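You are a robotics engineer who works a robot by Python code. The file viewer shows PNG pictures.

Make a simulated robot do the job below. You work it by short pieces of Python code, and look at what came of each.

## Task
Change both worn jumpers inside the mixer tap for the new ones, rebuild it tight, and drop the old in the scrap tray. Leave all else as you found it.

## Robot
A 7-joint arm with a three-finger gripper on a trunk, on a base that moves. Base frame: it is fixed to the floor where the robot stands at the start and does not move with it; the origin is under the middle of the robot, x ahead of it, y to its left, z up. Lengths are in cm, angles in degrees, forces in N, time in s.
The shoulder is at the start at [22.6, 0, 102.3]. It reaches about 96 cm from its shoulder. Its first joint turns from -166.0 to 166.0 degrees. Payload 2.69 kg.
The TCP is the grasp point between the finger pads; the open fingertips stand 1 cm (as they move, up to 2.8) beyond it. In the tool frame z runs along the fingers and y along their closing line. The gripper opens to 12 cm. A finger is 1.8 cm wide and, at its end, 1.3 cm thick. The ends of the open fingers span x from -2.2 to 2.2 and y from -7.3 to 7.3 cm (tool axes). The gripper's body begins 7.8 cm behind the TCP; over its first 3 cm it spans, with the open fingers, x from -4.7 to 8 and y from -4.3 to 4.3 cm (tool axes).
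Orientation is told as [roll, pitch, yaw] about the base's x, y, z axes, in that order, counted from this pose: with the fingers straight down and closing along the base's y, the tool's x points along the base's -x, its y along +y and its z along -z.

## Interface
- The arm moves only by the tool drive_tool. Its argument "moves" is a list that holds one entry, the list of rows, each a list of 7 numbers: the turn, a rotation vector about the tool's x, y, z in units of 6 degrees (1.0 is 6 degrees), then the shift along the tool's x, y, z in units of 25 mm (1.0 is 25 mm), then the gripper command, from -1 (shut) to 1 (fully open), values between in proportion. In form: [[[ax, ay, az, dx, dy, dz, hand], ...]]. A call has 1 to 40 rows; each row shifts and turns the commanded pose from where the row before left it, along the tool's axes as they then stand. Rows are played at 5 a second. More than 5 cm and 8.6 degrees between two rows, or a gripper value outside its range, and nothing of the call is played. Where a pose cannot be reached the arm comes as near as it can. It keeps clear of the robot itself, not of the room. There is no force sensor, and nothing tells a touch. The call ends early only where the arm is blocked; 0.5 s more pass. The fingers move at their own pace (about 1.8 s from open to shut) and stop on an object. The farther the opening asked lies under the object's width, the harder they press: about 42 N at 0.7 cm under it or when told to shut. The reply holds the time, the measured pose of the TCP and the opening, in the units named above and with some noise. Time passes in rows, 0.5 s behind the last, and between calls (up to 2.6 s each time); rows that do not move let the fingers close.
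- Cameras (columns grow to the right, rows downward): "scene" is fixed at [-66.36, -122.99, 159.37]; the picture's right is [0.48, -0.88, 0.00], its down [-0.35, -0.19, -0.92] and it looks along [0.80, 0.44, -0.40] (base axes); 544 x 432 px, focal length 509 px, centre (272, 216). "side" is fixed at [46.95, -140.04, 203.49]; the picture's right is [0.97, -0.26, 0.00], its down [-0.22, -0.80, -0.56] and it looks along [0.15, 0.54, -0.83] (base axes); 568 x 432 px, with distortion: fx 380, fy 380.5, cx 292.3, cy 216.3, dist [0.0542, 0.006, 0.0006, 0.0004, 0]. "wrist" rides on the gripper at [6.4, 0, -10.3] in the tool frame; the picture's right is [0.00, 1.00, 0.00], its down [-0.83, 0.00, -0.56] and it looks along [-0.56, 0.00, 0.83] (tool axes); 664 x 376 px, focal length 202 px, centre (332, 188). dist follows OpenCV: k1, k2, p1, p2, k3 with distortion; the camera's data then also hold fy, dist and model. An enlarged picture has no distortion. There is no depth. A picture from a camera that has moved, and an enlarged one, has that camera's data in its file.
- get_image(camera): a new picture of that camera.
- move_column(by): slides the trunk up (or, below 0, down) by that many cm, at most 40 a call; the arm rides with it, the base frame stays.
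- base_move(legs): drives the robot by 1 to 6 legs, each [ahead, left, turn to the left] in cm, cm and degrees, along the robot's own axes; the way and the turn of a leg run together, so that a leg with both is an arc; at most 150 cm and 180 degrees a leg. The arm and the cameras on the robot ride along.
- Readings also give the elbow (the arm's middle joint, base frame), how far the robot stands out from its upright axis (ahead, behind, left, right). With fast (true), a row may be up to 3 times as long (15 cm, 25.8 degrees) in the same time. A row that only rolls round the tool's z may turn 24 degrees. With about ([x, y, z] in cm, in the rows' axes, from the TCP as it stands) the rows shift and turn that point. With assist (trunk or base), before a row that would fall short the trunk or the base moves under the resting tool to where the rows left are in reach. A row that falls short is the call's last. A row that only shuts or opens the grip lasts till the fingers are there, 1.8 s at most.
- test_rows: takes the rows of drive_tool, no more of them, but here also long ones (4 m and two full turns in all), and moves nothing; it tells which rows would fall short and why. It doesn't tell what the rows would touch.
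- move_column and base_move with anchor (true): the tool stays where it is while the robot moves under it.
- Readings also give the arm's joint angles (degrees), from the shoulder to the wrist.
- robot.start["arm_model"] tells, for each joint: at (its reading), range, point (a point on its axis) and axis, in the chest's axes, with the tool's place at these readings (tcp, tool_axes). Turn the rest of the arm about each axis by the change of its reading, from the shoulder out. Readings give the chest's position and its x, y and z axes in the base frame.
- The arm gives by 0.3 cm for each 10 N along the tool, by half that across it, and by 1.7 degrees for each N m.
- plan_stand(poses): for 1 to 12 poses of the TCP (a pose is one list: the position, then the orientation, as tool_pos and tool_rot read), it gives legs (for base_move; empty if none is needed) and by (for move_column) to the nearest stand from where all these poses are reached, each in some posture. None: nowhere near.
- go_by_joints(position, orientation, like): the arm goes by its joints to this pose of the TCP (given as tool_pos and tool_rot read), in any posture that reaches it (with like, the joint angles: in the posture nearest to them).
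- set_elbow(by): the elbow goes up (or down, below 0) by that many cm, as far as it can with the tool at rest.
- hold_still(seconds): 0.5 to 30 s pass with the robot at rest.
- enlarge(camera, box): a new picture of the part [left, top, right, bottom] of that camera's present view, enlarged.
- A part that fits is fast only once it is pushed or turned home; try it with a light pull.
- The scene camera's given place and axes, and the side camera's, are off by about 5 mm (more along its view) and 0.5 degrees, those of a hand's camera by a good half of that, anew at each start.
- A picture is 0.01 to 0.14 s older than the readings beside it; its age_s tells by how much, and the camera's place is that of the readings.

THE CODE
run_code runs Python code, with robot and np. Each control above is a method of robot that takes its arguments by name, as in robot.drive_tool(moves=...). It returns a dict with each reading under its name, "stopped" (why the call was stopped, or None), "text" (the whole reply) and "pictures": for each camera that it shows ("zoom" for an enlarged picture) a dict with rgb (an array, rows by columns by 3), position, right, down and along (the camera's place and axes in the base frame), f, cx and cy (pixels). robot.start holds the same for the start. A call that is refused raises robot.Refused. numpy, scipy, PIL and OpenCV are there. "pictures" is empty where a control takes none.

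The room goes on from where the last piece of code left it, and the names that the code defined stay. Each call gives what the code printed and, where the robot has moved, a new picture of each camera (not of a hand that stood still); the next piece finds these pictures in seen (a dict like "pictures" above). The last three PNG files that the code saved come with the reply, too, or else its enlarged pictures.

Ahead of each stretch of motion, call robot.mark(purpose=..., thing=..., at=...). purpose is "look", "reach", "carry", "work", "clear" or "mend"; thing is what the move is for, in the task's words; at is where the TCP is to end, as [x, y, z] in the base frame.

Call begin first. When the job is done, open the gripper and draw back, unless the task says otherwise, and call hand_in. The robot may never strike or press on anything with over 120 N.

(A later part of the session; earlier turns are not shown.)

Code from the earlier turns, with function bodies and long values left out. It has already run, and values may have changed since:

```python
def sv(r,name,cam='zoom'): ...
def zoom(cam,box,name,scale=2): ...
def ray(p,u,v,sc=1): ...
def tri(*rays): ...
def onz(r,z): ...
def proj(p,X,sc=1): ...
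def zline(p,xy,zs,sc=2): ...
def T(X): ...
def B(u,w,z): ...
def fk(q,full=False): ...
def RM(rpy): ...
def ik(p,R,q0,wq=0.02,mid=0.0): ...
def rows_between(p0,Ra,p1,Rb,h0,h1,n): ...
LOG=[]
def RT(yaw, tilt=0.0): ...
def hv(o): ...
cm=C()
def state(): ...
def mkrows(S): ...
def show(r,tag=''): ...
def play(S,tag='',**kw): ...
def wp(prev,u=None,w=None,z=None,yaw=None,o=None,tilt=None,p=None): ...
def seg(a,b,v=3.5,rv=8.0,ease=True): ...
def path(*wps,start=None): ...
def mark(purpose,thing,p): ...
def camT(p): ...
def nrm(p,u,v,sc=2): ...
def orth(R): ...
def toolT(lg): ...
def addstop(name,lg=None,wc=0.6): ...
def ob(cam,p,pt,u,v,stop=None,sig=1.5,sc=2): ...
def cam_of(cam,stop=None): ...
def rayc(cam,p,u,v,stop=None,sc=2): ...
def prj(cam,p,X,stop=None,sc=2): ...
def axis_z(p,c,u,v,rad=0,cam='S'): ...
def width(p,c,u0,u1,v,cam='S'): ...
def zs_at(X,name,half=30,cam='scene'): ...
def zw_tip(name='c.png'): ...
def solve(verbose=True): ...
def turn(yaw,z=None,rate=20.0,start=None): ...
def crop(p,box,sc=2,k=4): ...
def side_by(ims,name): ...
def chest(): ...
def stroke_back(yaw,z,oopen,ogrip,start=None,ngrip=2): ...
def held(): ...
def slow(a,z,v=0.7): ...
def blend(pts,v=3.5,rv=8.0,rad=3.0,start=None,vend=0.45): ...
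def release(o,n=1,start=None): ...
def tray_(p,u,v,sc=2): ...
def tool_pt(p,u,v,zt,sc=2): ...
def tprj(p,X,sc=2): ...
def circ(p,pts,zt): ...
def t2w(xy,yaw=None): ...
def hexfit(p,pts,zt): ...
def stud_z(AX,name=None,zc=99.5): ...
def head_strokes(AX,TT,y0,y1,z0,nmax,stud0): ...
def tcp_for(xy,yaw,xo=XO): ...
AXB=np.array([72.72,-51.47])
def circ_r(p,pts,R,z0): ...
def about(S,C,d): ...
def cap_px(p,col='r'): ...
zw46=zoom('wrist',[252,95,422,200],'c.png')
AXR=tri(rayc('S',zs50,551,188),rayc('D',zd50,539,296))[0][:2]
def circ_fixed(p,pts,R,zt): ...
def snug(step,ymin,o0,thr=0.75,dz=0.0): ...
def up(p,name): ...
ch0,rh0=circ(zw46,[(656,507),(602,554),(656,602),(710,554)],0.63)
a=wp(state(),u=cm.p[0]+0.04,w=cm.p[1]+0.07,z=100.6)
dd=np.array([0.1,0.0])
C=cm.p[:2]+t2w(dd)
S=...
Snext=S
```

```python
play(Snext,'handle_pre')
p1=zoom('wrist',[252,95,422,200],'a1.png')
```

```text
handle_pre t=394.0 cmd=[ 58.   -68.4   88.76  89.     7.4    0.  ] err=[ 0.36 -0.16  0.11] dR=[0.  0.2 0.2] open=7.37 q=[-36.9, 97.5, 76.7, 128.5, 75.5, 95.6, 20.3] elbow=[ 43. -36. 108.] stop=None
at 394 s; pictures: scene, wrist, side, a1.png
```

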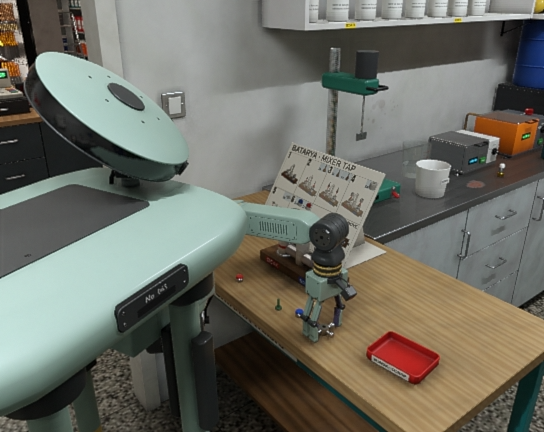

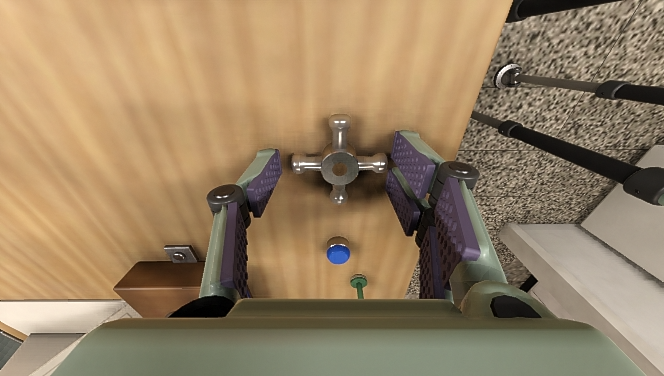

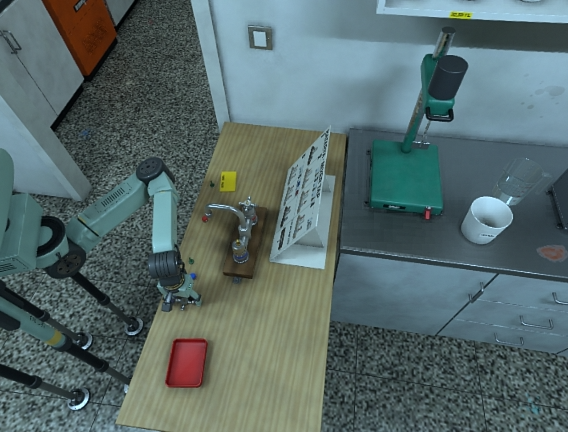

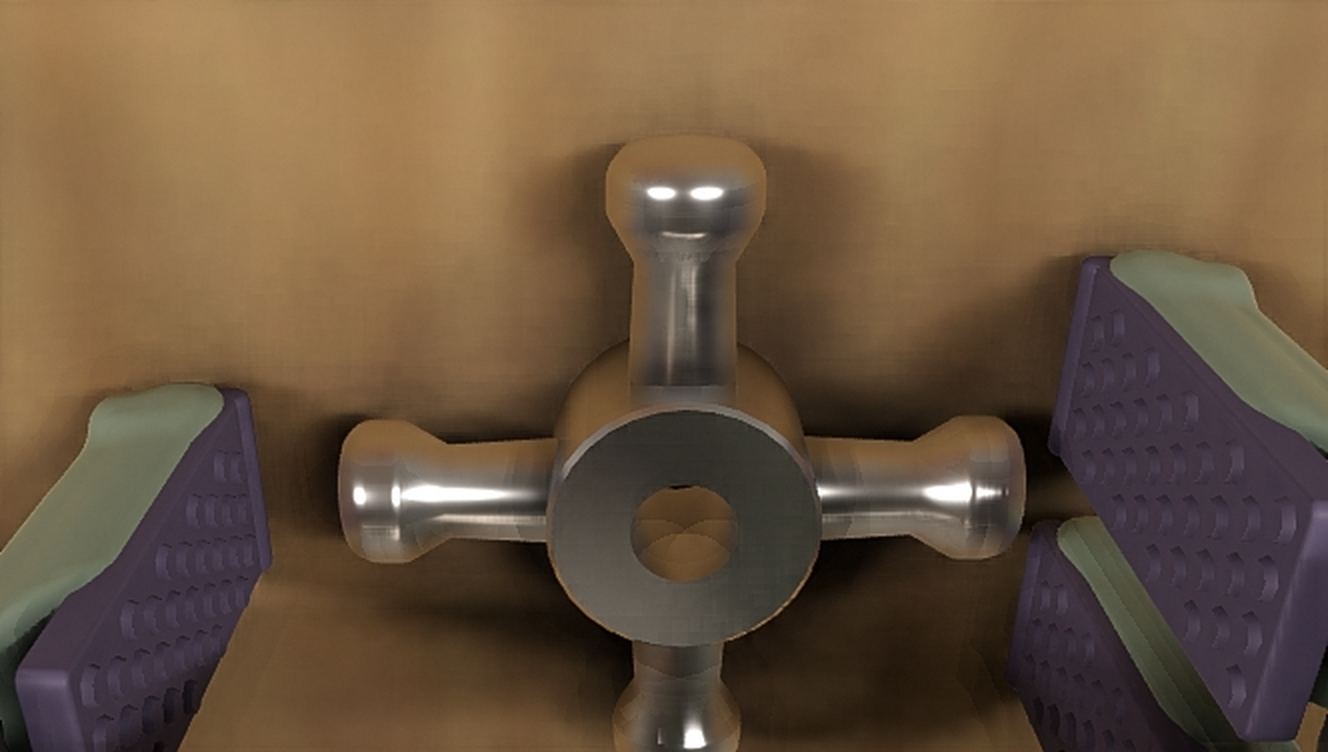

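```python
c,_=circ(p1,[(684,486),(631,533),(684,581),(737,533)],0.65);print(c)
d=t2w([c[0]-0.02,c[1]]);a=wp(state(),u=cm.p[0]+d[0],w=cm.p[1]+d[1],z=88.72)
play([a,wp(a,o=5.2),wp(a,o=5.2)],'grip')
p0=zoom('wrist',[252,95,422,200],'a0.png')
assert 6.05<LOG[-1]['o']<6.25
mark('carry','handle of the cold side',[72.65,-51.47,100.2])
S=blend([dict(z=95),dict(u=66,w=-59,z=104.4),dict(u=72.62,w=-51.47,z=104.4),dict(z=103.15)],v=3.2,rad=2.5)
print(np.array(S).round(1)[:,:4])
play(S,'handle_over')
p1=zoom('wrist',[252,95,422,200],'a1.png')
p2=zs_at([*AXB,100.5],'a2.png',half=20)
```

```text
[0.18 0.25]
grip t=395.3 cmd=[ 57.75 -68.55  88.72  89.     5.2    0.  ] err=[ 0.32 -0.14 -0.09] dR=[0.  0.1 0.2] open=6.13 q=[-37.1, 97.5, 76.6, 129.0, 75.5, 95.5, 20.0] elbow=[ 43. -36. 108.] stop=None
[[ 57.7 -68.6  90.1  89. ]
 [ 57.8 -68.5  93.   89. ]
 [ 58.5 -67.7  95.7  89. ]
 [ 60.  -65.9  97.6  89. ]
 [ 61.6 -64.1  99.4  89. ]
 [ 63.1 -62.3 101.1  89. ]
 [ 64.7 -60.5 102.9  89. ]
 [ 66.4 -58.5 104.2  89. ]
 [ 68.4 -56.3 104.4  89. ]
 [ 70.4 -54.  104.4  89. ]
 [ 72.3 -51.8 104.2  89. ]
 [ 72.6 -51.5 103.2  89. ]]
handle_over t=398.2 cmd=[ 72.62 -51.47 103.15  89.     5.2    0.  ] err=[ 0.1   0.18 -0.13] dR=[-0.1  0.1  0.2] open=6.13 q=[-38.4, 109.0, 73.7, 85.7, 71.4, 106.9, 60.8] elbow=[ 42. -37. 115.] stop=None
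at 398 s; pictures: scene, wrist, side, a0.png, a1.png, a2.png
```

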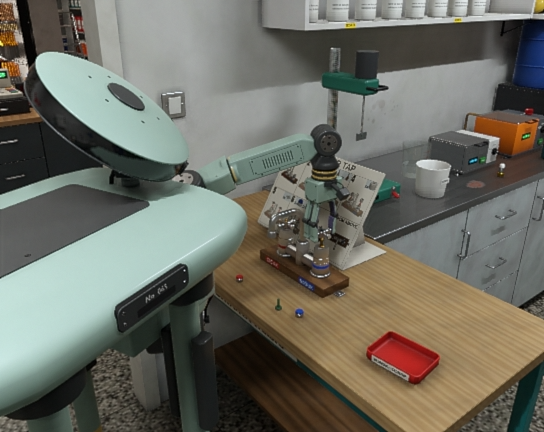

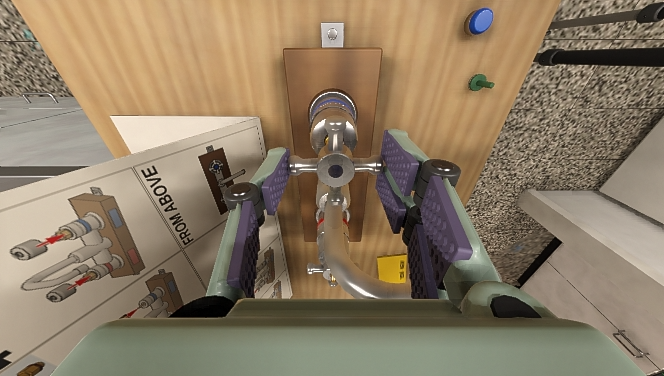

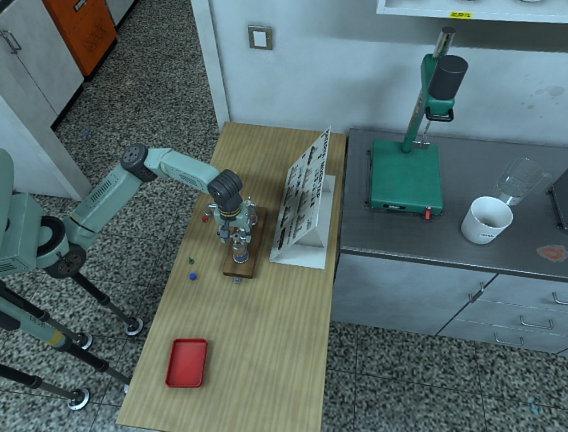

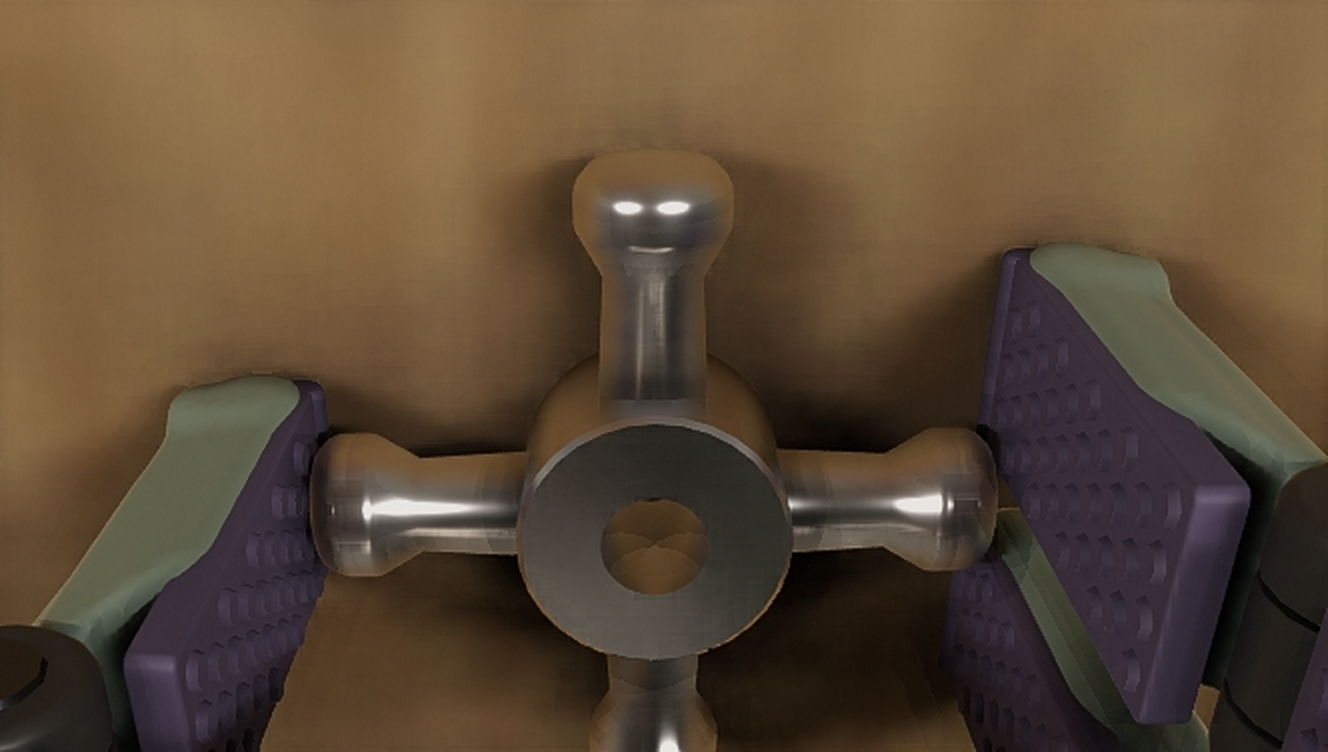

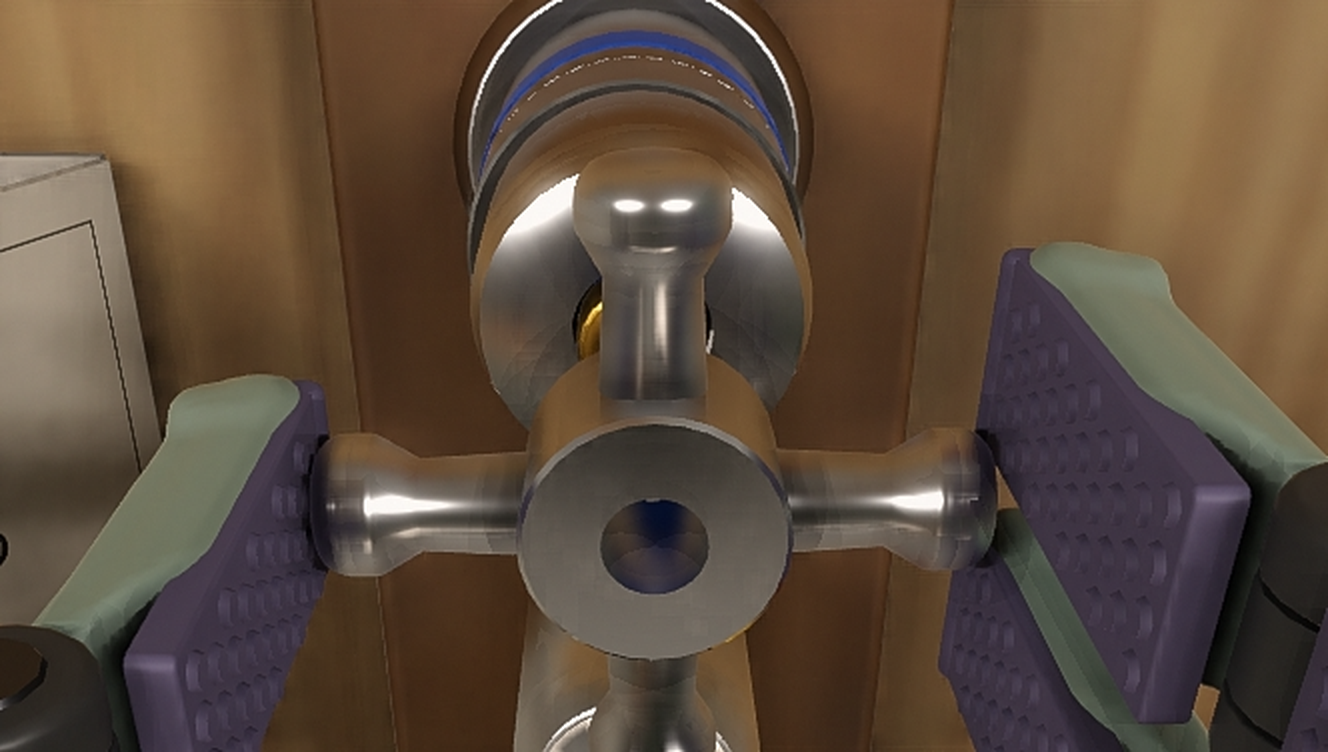

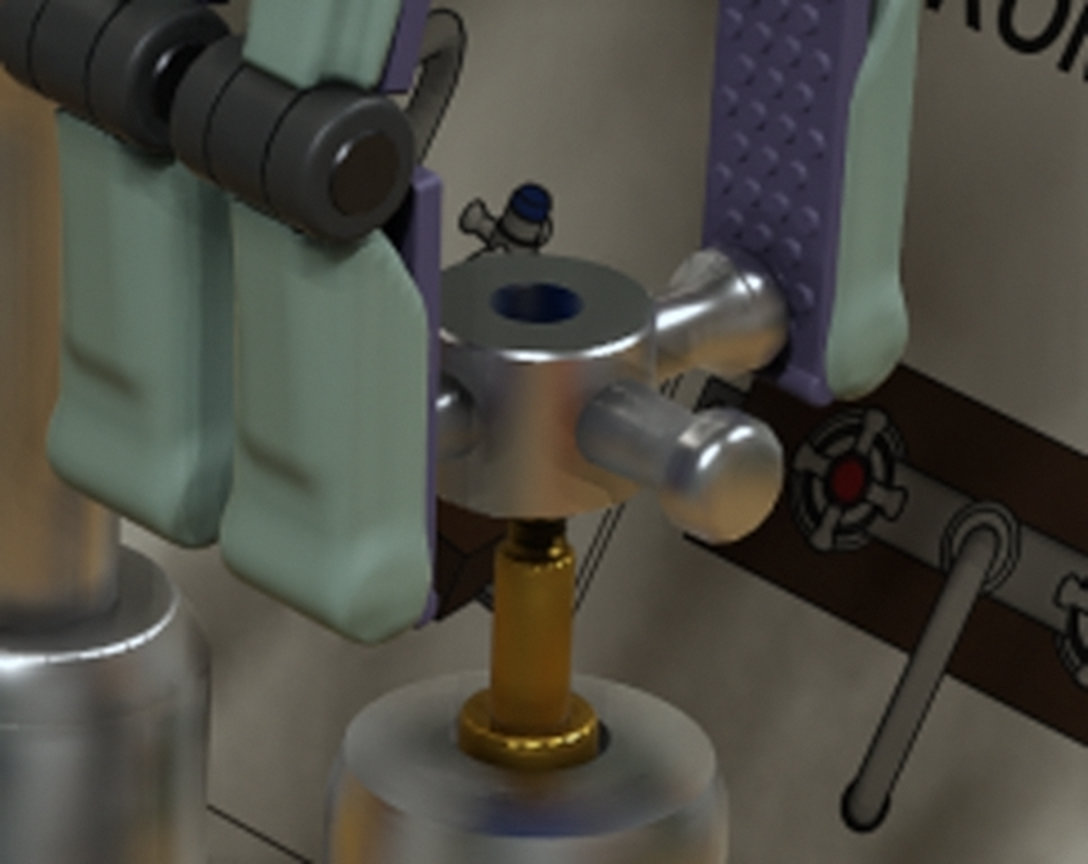

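```python
ch,rh=circ(p1,[(655,499),(601,546),(655,594),(709,546)],0.55);print('hub',ch,rh)
pts=[(640,81),(468,240),(808,245),(535,120),(748,122)]
print(circ(p1,pts,8.22),circ_r(p1,pts,2.16,8.2))
print('scene hub',axis_z(p2,AXB,536,303),'spindle',width(p2,AXB,494,574,600))
p3=zs_at([*AXB,100.5],'a2.png',half=18,cam='side')
o,d=rayc('D',p3,560,400);print(d[:2]/np.linalg.norm(d[:2]))
```

```text
hub [ 0.1 -0. ] 0.4634930414817683
(array([ 0.1, -0.1]), np.float64(2.2059900956127003)) (array([ 0.23, -0.1 ]), np.float64(7.8329717710665285))
scene hub (np.float64(102.38018293937073), np.float64(-0.08887406065115315)) spindle (np.float64(0.78), np.float64(0.01))
[-0.4   0.92]
at 398 s; pictures: a2.png
```

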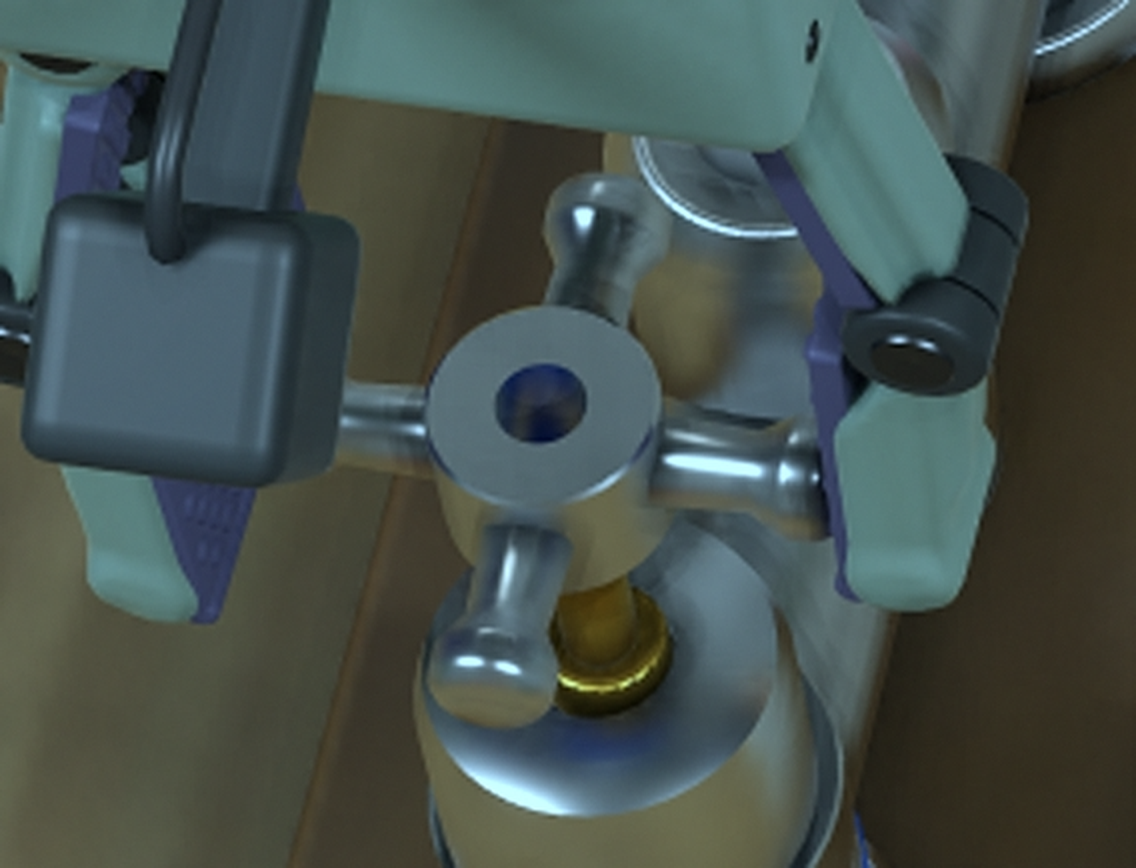

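```python
l1=axis_z(p3,AXB,541,403,0,'D');l0=axis_z(p3,AXB,603,652,0,'D');print(l1,l0)
A=np.array([[0.72,-0.69],[0.92,0.40]]);e=np.linalg.solve(A,[-0.10,l1[1]-l0[1]]);print('hub minus spindle',e)
print('wrist says shift',t2w([0.06,-0.09]))
```

```text
(np.float64(102.59386044032927), np.float64(-0.04823556230699828)) (np.float64(97.63165978414126), np.float64(-0.02309132939977362))
hub minus spindle [-0.06  0.08]
wrist says shift [ 0.09 -0.06]
at 398 s; pictures: none, as the robot has not moved
```

```python
a=wp(state(),u=cm.p[0]+0.08,w=cm.p[1]-0.07,z=103.05)
play([a]+slow(a,101.75,v=0.45),'enter');chest()
p1=zoom('wrist',[252,95,422,200],'a1.png')
p2=zs_at([*AXB,100.5],'a2.png',half=20)
```

```text
enter t=399.2 cmd=[ 72.7  -51.54 101.75  89.     5.2    0.  ] err=[0.23 0.22 0.33] dR=[-0.  -0.3  0.3] open=6.13 q=[-38.4, 108.2, 74.3, 86.4, 72.1, 105.9, 60.4] elbow=[ 42. -37. 115.] stop=None
  chest [-15.35, -68.33, 102.5] [-0.0007, 0.0001, 1.0] fk [ 72.95 -51.32 102.14]
at 399 s; pictures: scene, wrist, side, a1.png, a2.png
```

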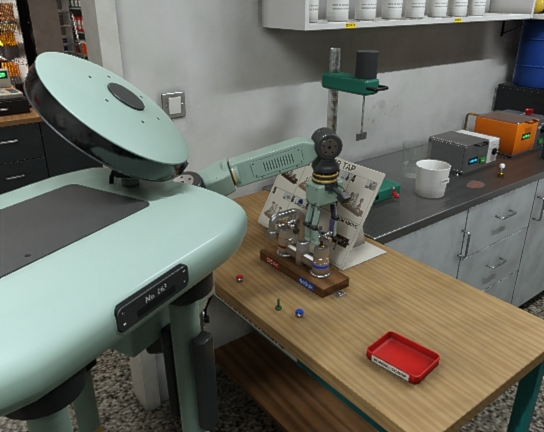

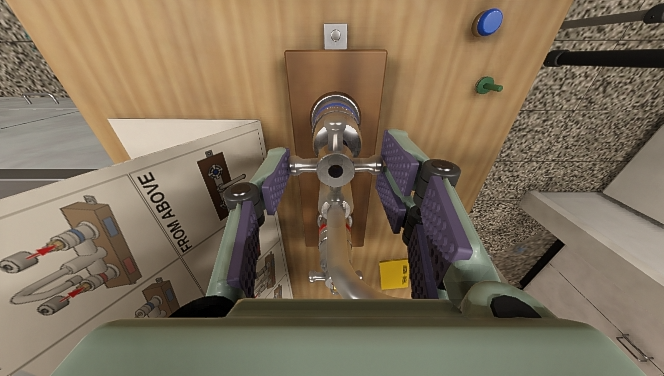

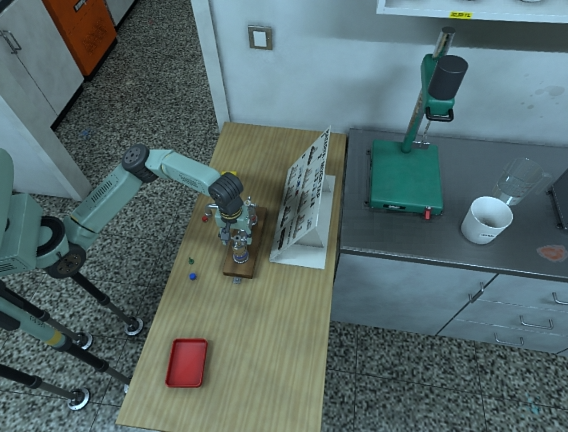

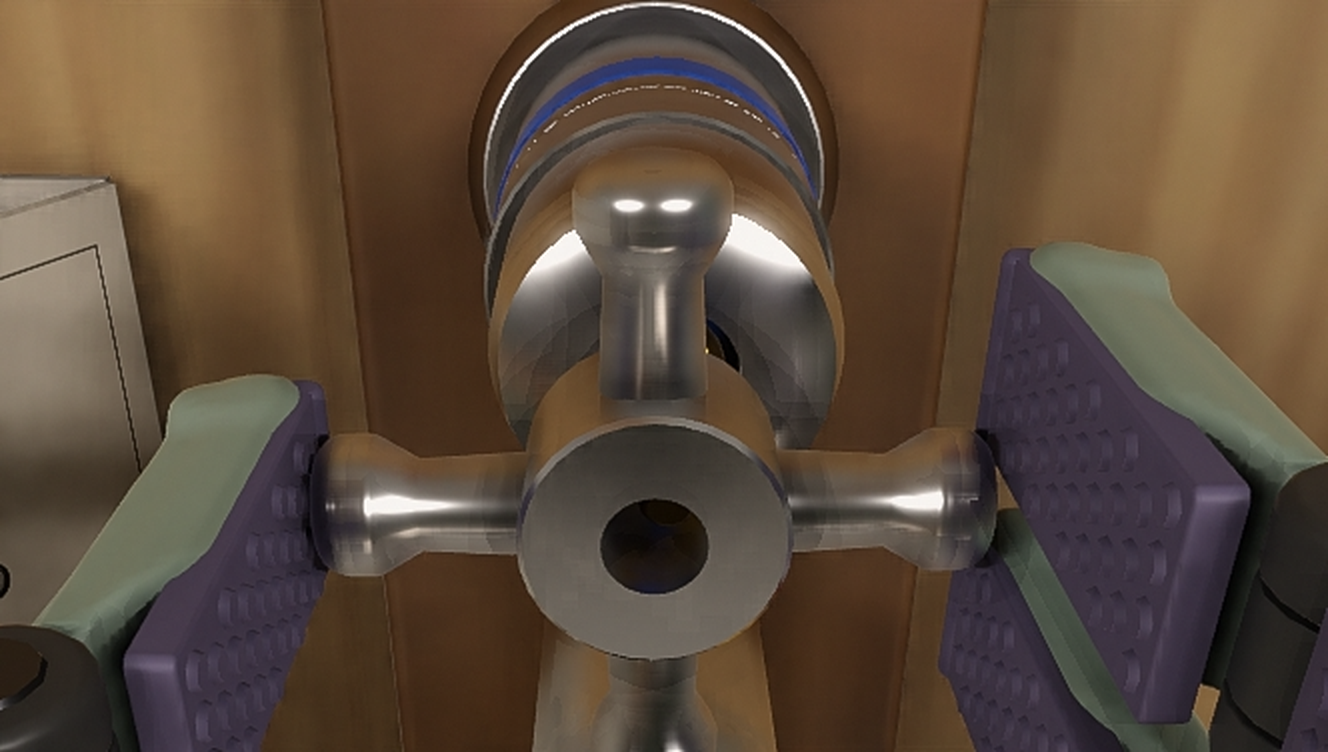

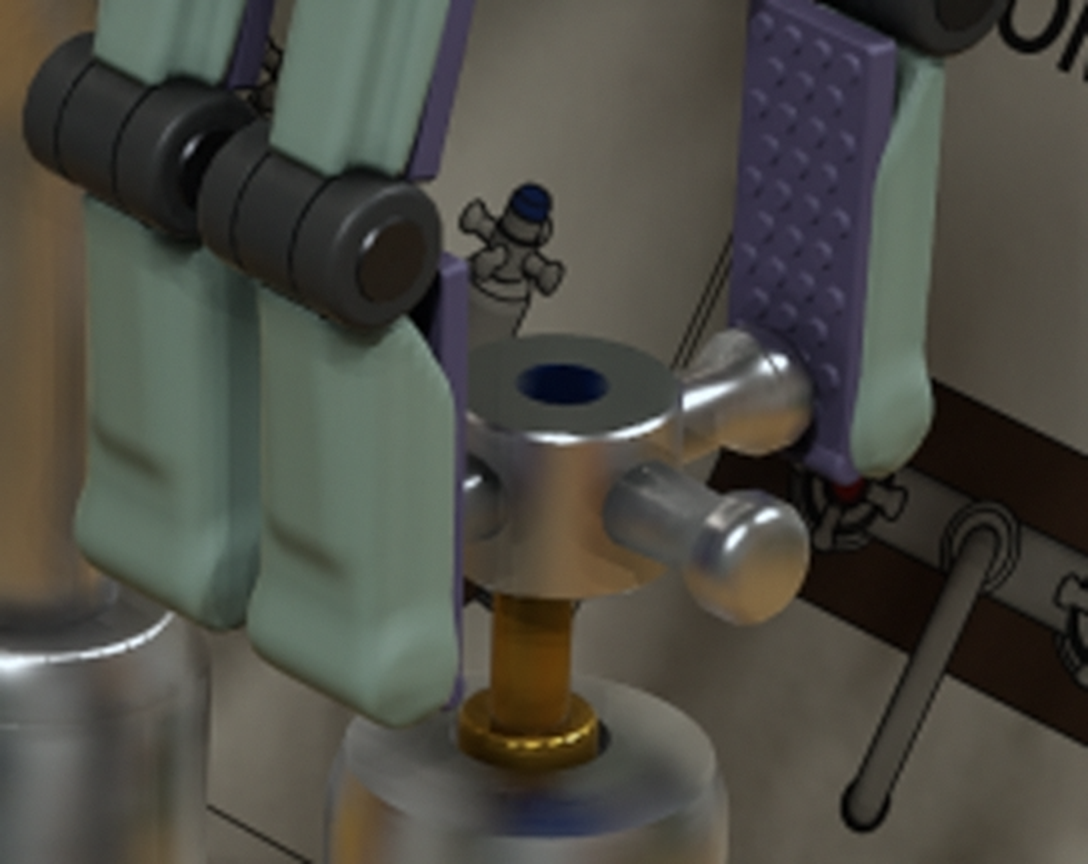

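```python
cs=tool_pt(p1,665,503,1.56)[:2];cs0=tool_pt(zw46,658,603,-0.19)[:2]
e=cs-ch-(cs0-ch0);print(cs,e,'scene',axis_z(p2,AXB,562,384))
d=t2w(np.clip(e,-0.13,0.13)*[0.6,1]);print(d)
a=wp(state(),u=cm.p[0]+d[0]/2,w=cm.p[1]+d[1]/2,z=102.0);b=wp(a,u=cm.p[0]+d[0],w=cm.p[1]+d[1],z=102.05)
mark('mend','handle of the cold side: centre it on the spindle',[b[0],b[1],101.5])
play([a,b,wp(b,z=101.8),wp(b,z=101.5)],'centre');chest()
if LOG[-1]['p'][2]<101.8:
    mark('work','handle of the cold side: press home',[b[0],b[1],100.2])
    play(slow(state(),99.75,v=0.5),'press');chest()
p1=zoom('wrist',[252,95,422,200],'a1.png')
p2=zs_at([*AXB,99.5],'a2.png',half=24)
```

```text
[0.01 0.11] [-0.1   0.11] scene (np.float64(101.52140596009141), np.float64(0.19560559735539973))
[-0.11  0.06]
centre t=400.3 cmd=[ 72.59 -51.48 101.5   89.     5.2    0.  ] err=[0.2  0.   0.53] dR=[-0.11 -0.4   0.1 ] open=6.13 q=[-38.7, 108.1, 74.2, 87.0, 72.2, 105.7, 60.3] elbow=[ 41. -37. 115.] stop=None
  chest [-15.4, -68.41, 102.46] [-0.0009, -0.0001, 1.0] fk [ 72.81 -51.44 102.01]
at 400 s; pictures: scene, wrist, side, a1.png, a2.png
```

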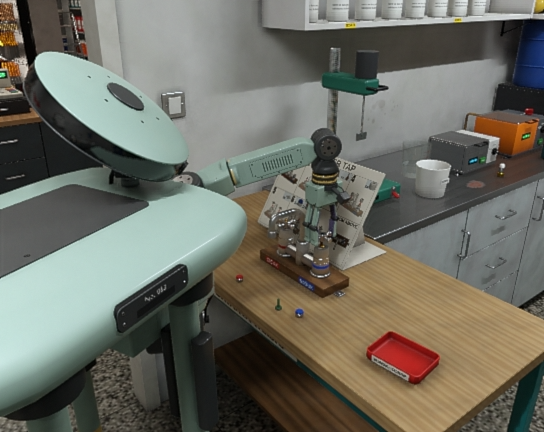

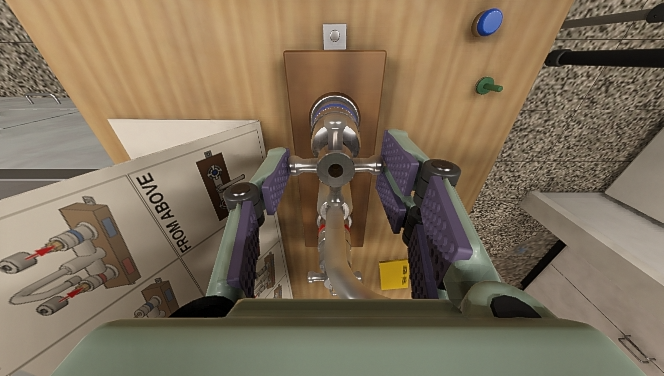

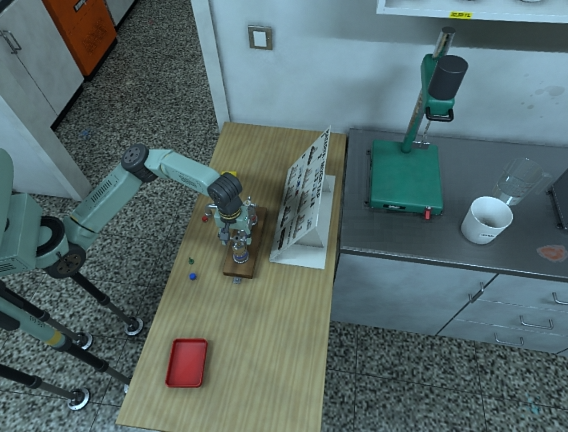

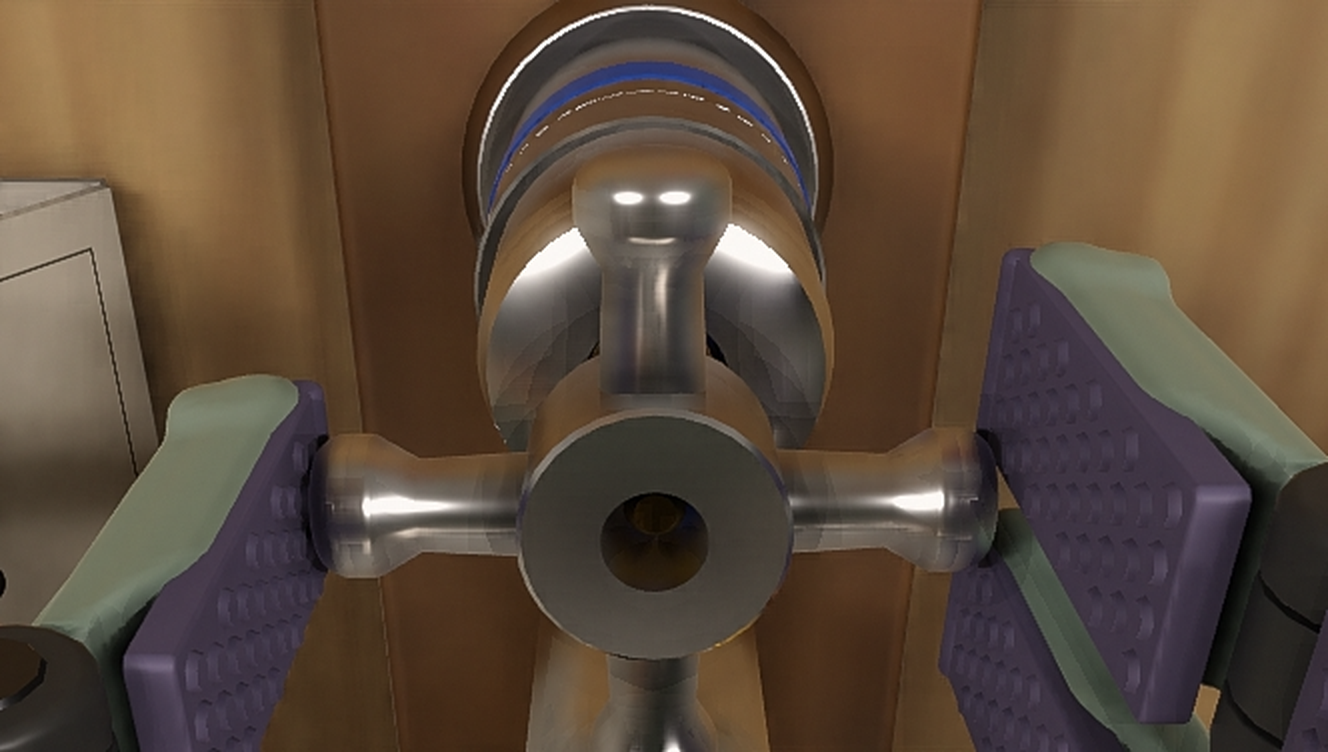

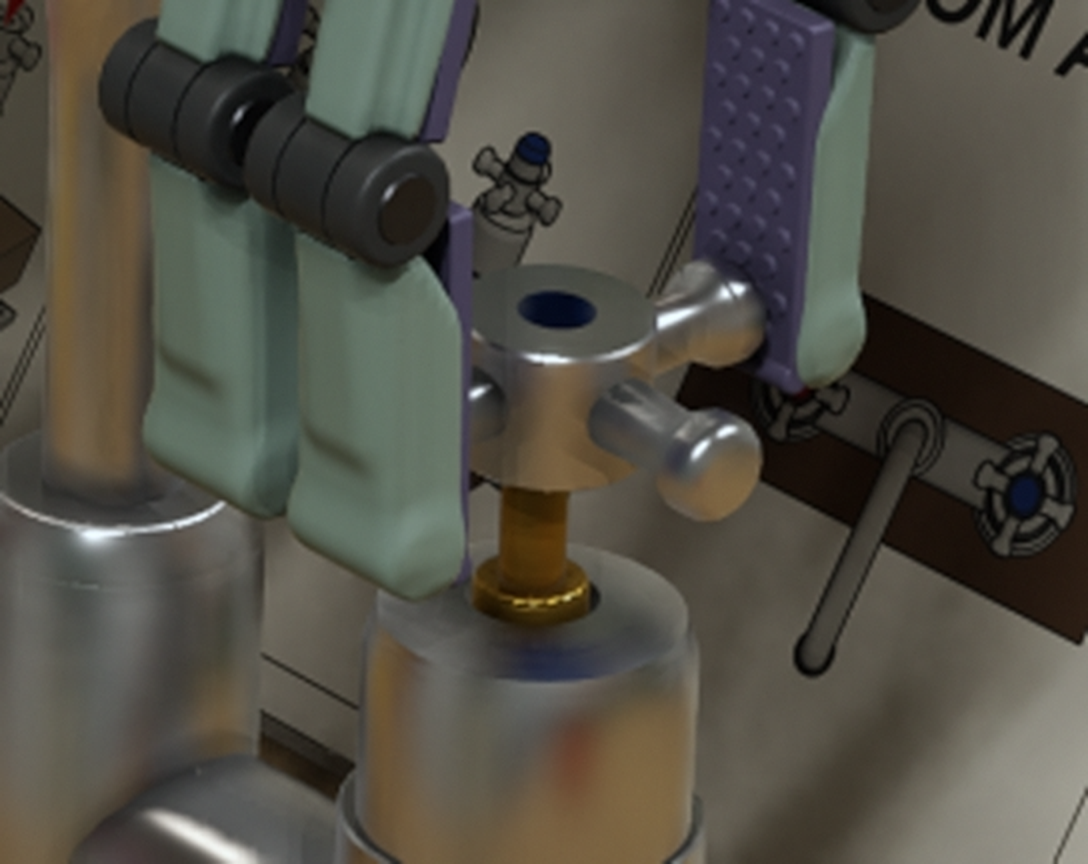

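```python
ch2,_=circ(p1,[(655,492),(601,541),(655,591),(709,541)],0.55)
cs=tool_pt(p1,655,515,102.03-100.52)[:2];print(ch2,cs,cs-ch2-(cs0-ch0), 'vs hub middle',cs-ch-(cs0-ch0))
pts=[(650,116),(476,280),(826,280),(540,155),(760,155)]
print(circ(p1,pts,7.2),circ_r(p1,pts,2.16,7.2))
print('scene hub',axis_z(p2,AXB,557,310))
```

```text
[ 0.15 -0.  ] [-0.09  0.02] [-0.25  0.02] vs hub middle [-0.2   0.02]
(array([-0.04,  0.05]), np.float64(2.1780218857424547)) (array([0.01, 0.05]), np.float64(7.054829778220352))
scene hub (np.float64(101.40519019388499), np.float64(0.1753945375973696))
at 400 s; pictures: none, as the robot has not moved
```

```python
a=wp(state(),w=cm.p[1]+0.07,z=102.1);b=wp(a,w=cm.p[1]+0.17,u=cm.p[0]-0.02,z=102.2)
mark('mend','handle of the cold side: centre it on the spindle',[b[0],b[1],101.5])
play([a,b,wp(b,z=101.95),wp(b,z=101.7),wp(b,z=101.55)],'centre');chest()
if LOG[-1]['p'][2]<101.8:
    mark('work','handle of the cold side: press home',[b[0],b[1],100.2])
    play(slow(state(),99.75,v=0.5),'press');chest()
p1=zoom('wrist',[252,95,422,200],'a1.png')
p2=zs_at([*AXB,99.5],'a2.png',half=24)
```

```text
centre t=401.7 cmd=[ 72.57 -51.31 101.55  89.     5.2    0.  ] err=[ 0.18  0.03 -0.21] dR=[0.  0.1 0.2] open=6.13 q=[-38.8, 107.8, 74.6, 87.3, 72.3, 105.6, 60.2] elbow=[ 42. -37. 114.] stop=None
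  chest [-15.36, -68.33, 102.51] [0.0001, 0.0, 1.0] fk [ 72.73 -51.26 101.51]
press t=402.7 cmd=[ 72.57 -51.31  99.75  89.     5.2    0.  ] err=[ 0.16 -0.02  0.6 ] dR=[-0.1 -0.3  0.2] open=6.13 q=[-39.4, 106.7, 75.1, 88.6, 73.1, 104.3, 59.8] elbow=[ 41. -36. 114.] stop=None
  chest [-15.34, -68.37, 102.44] [-0.0009, 0.0001, 1.0] fk [ 72.84 -51.19 100.28]
at 403 s; pictures: scene, wrist, side, a1.png, a2.png
```

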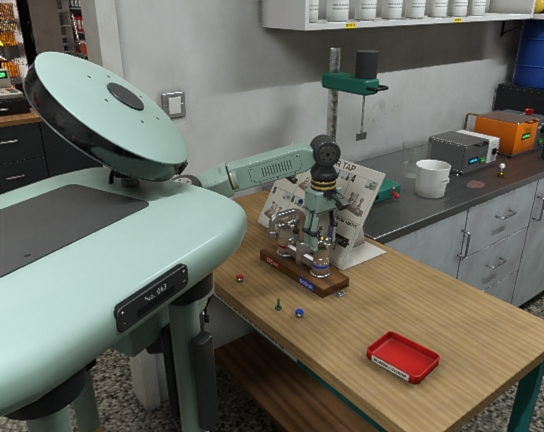

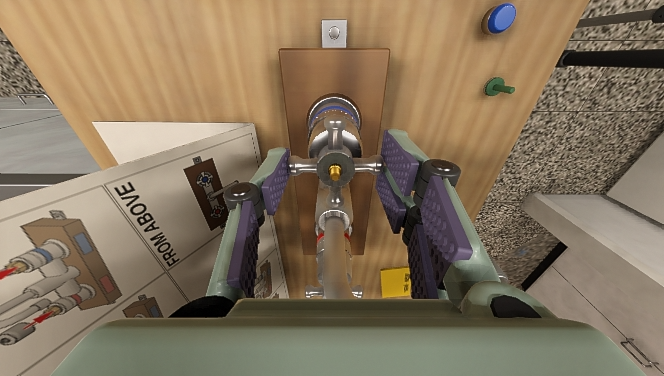

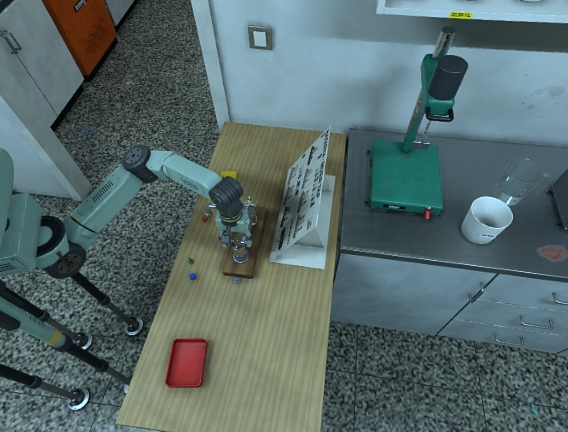

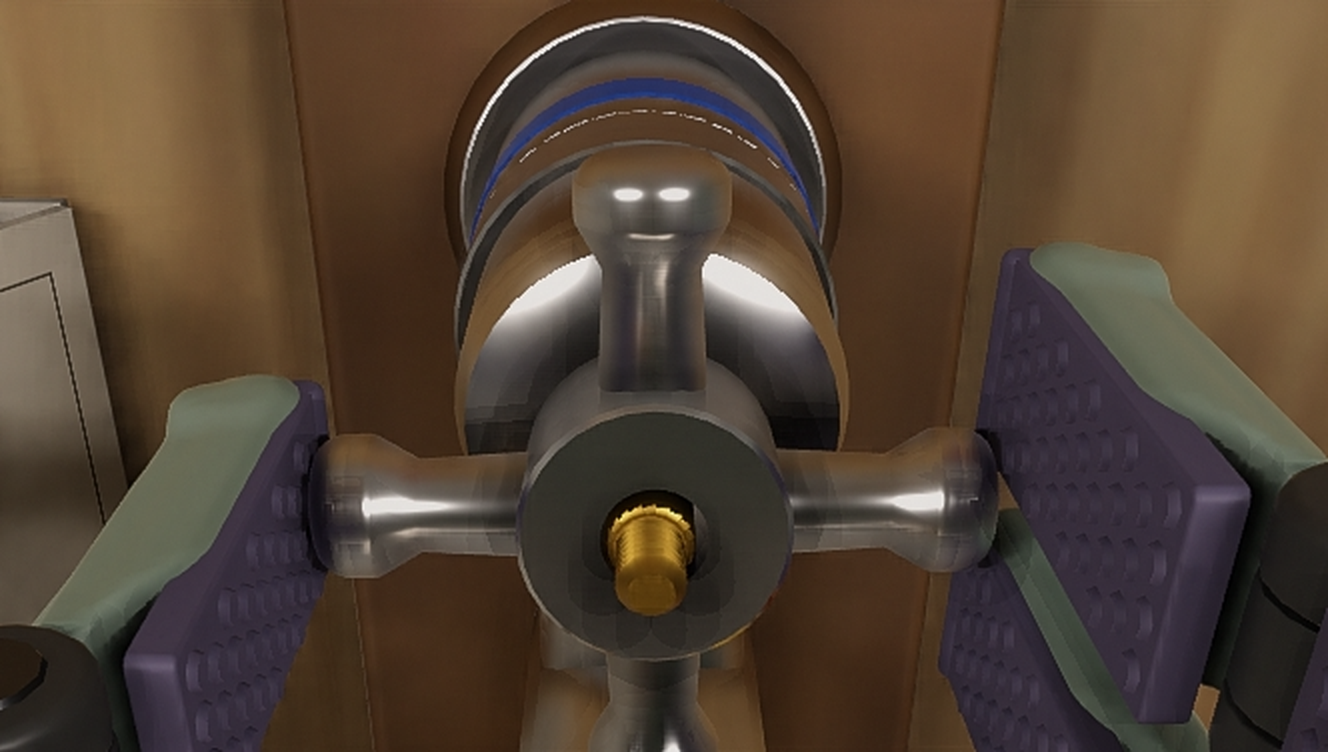

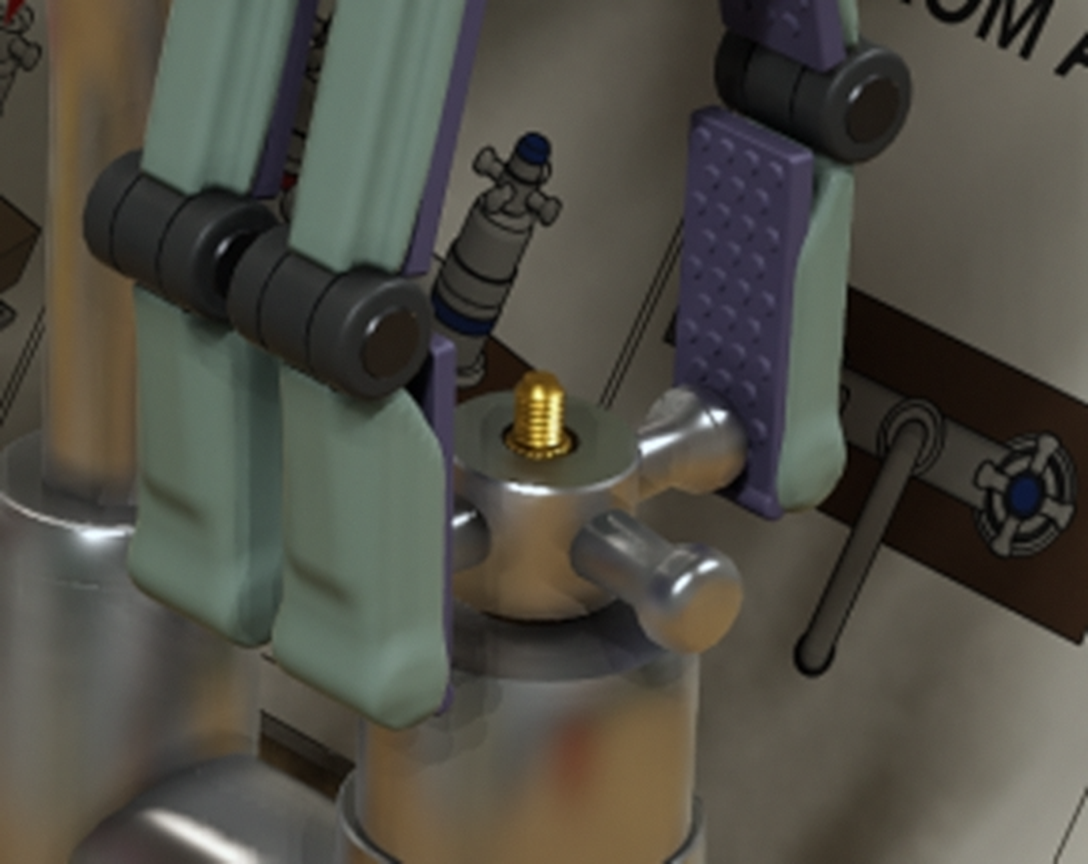

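```python
a=wp(state(),z=100.2)
mark('clear','handle of the cold side',[cm.p[0],cm.p[1],104])
play([a]+release(7.4,2,start=a),'open')
p0=zoom('wrist',[252,95,422,200],'a0.png')
mark('reach','blue cap',[57.9,-60.0,89.08])
S=blend([dict(z=104.8),dict(u=66,w=-56,z=103.6,yaw=112,o=3.2),dict(u=57.9,w=-60.0,z=96,yaw=150),dict(z=89.08)],v=3.5,rv=8.3,rad=2.5)
print(np.array(S).round(1)[:,:5])
play(S,'cap_pre')
p1=zoom('wrist',[272,110,412,200],'a1.png')
p2=zs_at([*AXB,99.5],'a2.png',half=24)
```

```text
open t=403.6 cmd=[ 72.57 -51.31 100.2   89.     7.4    0.  ] err=[ 0.16 -0.06 -0.15] dR=[0.1 0.1 0.3] open=7.38 q=[-39.3, 106.7, 75.4, 88.9, 73.1, 104.4, 59.5] elbow=[ 41. -36. 113.] stop=None
[[ 72.6 -51.3 101.7  89.    7.4]
 [ 71.7 -51.9 104.4  91.9   3.2]
 [ 69.5 -53.5 104.2  99.6   3.2]
 [ 67.4 -55.  103.8 107.2   3.2]
 [ 65.4 -56.2 102.9 114.9   3.2]
 [ 63.8 -57.1 101.5 122.5   3.2]
 [ 62.1 -57.9 100.  130.2   3.2]
 [ 60.5 -58.7  98.4 137.8   3.2]
 [ 58.9 -59.5  96.7 145.5   3.2]
 [ 57.9 -60.   93.8 149.9   3.2]
 [ 57.9 -60.   90.5 150.    3.2]
 [ 57.9 -60.   89.1 150.    3.2]]
cap_pre t=406.4 cmd=[ 57.9  -60.    89.08 150.     3.2    0.  ] err=[ 0.31 -0.08 -0.13] dR=[-0.26  0.15  0.4 ] open=3.23 q=[-52.5, 107.7, 80.9, 128.4, 70.4, 85.9, -24.3] elbow=[ 34. -33. 114.] stop=None
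at 406 s; pictures: scene, wrist, side, a0.png, a1.png, a2.png
```

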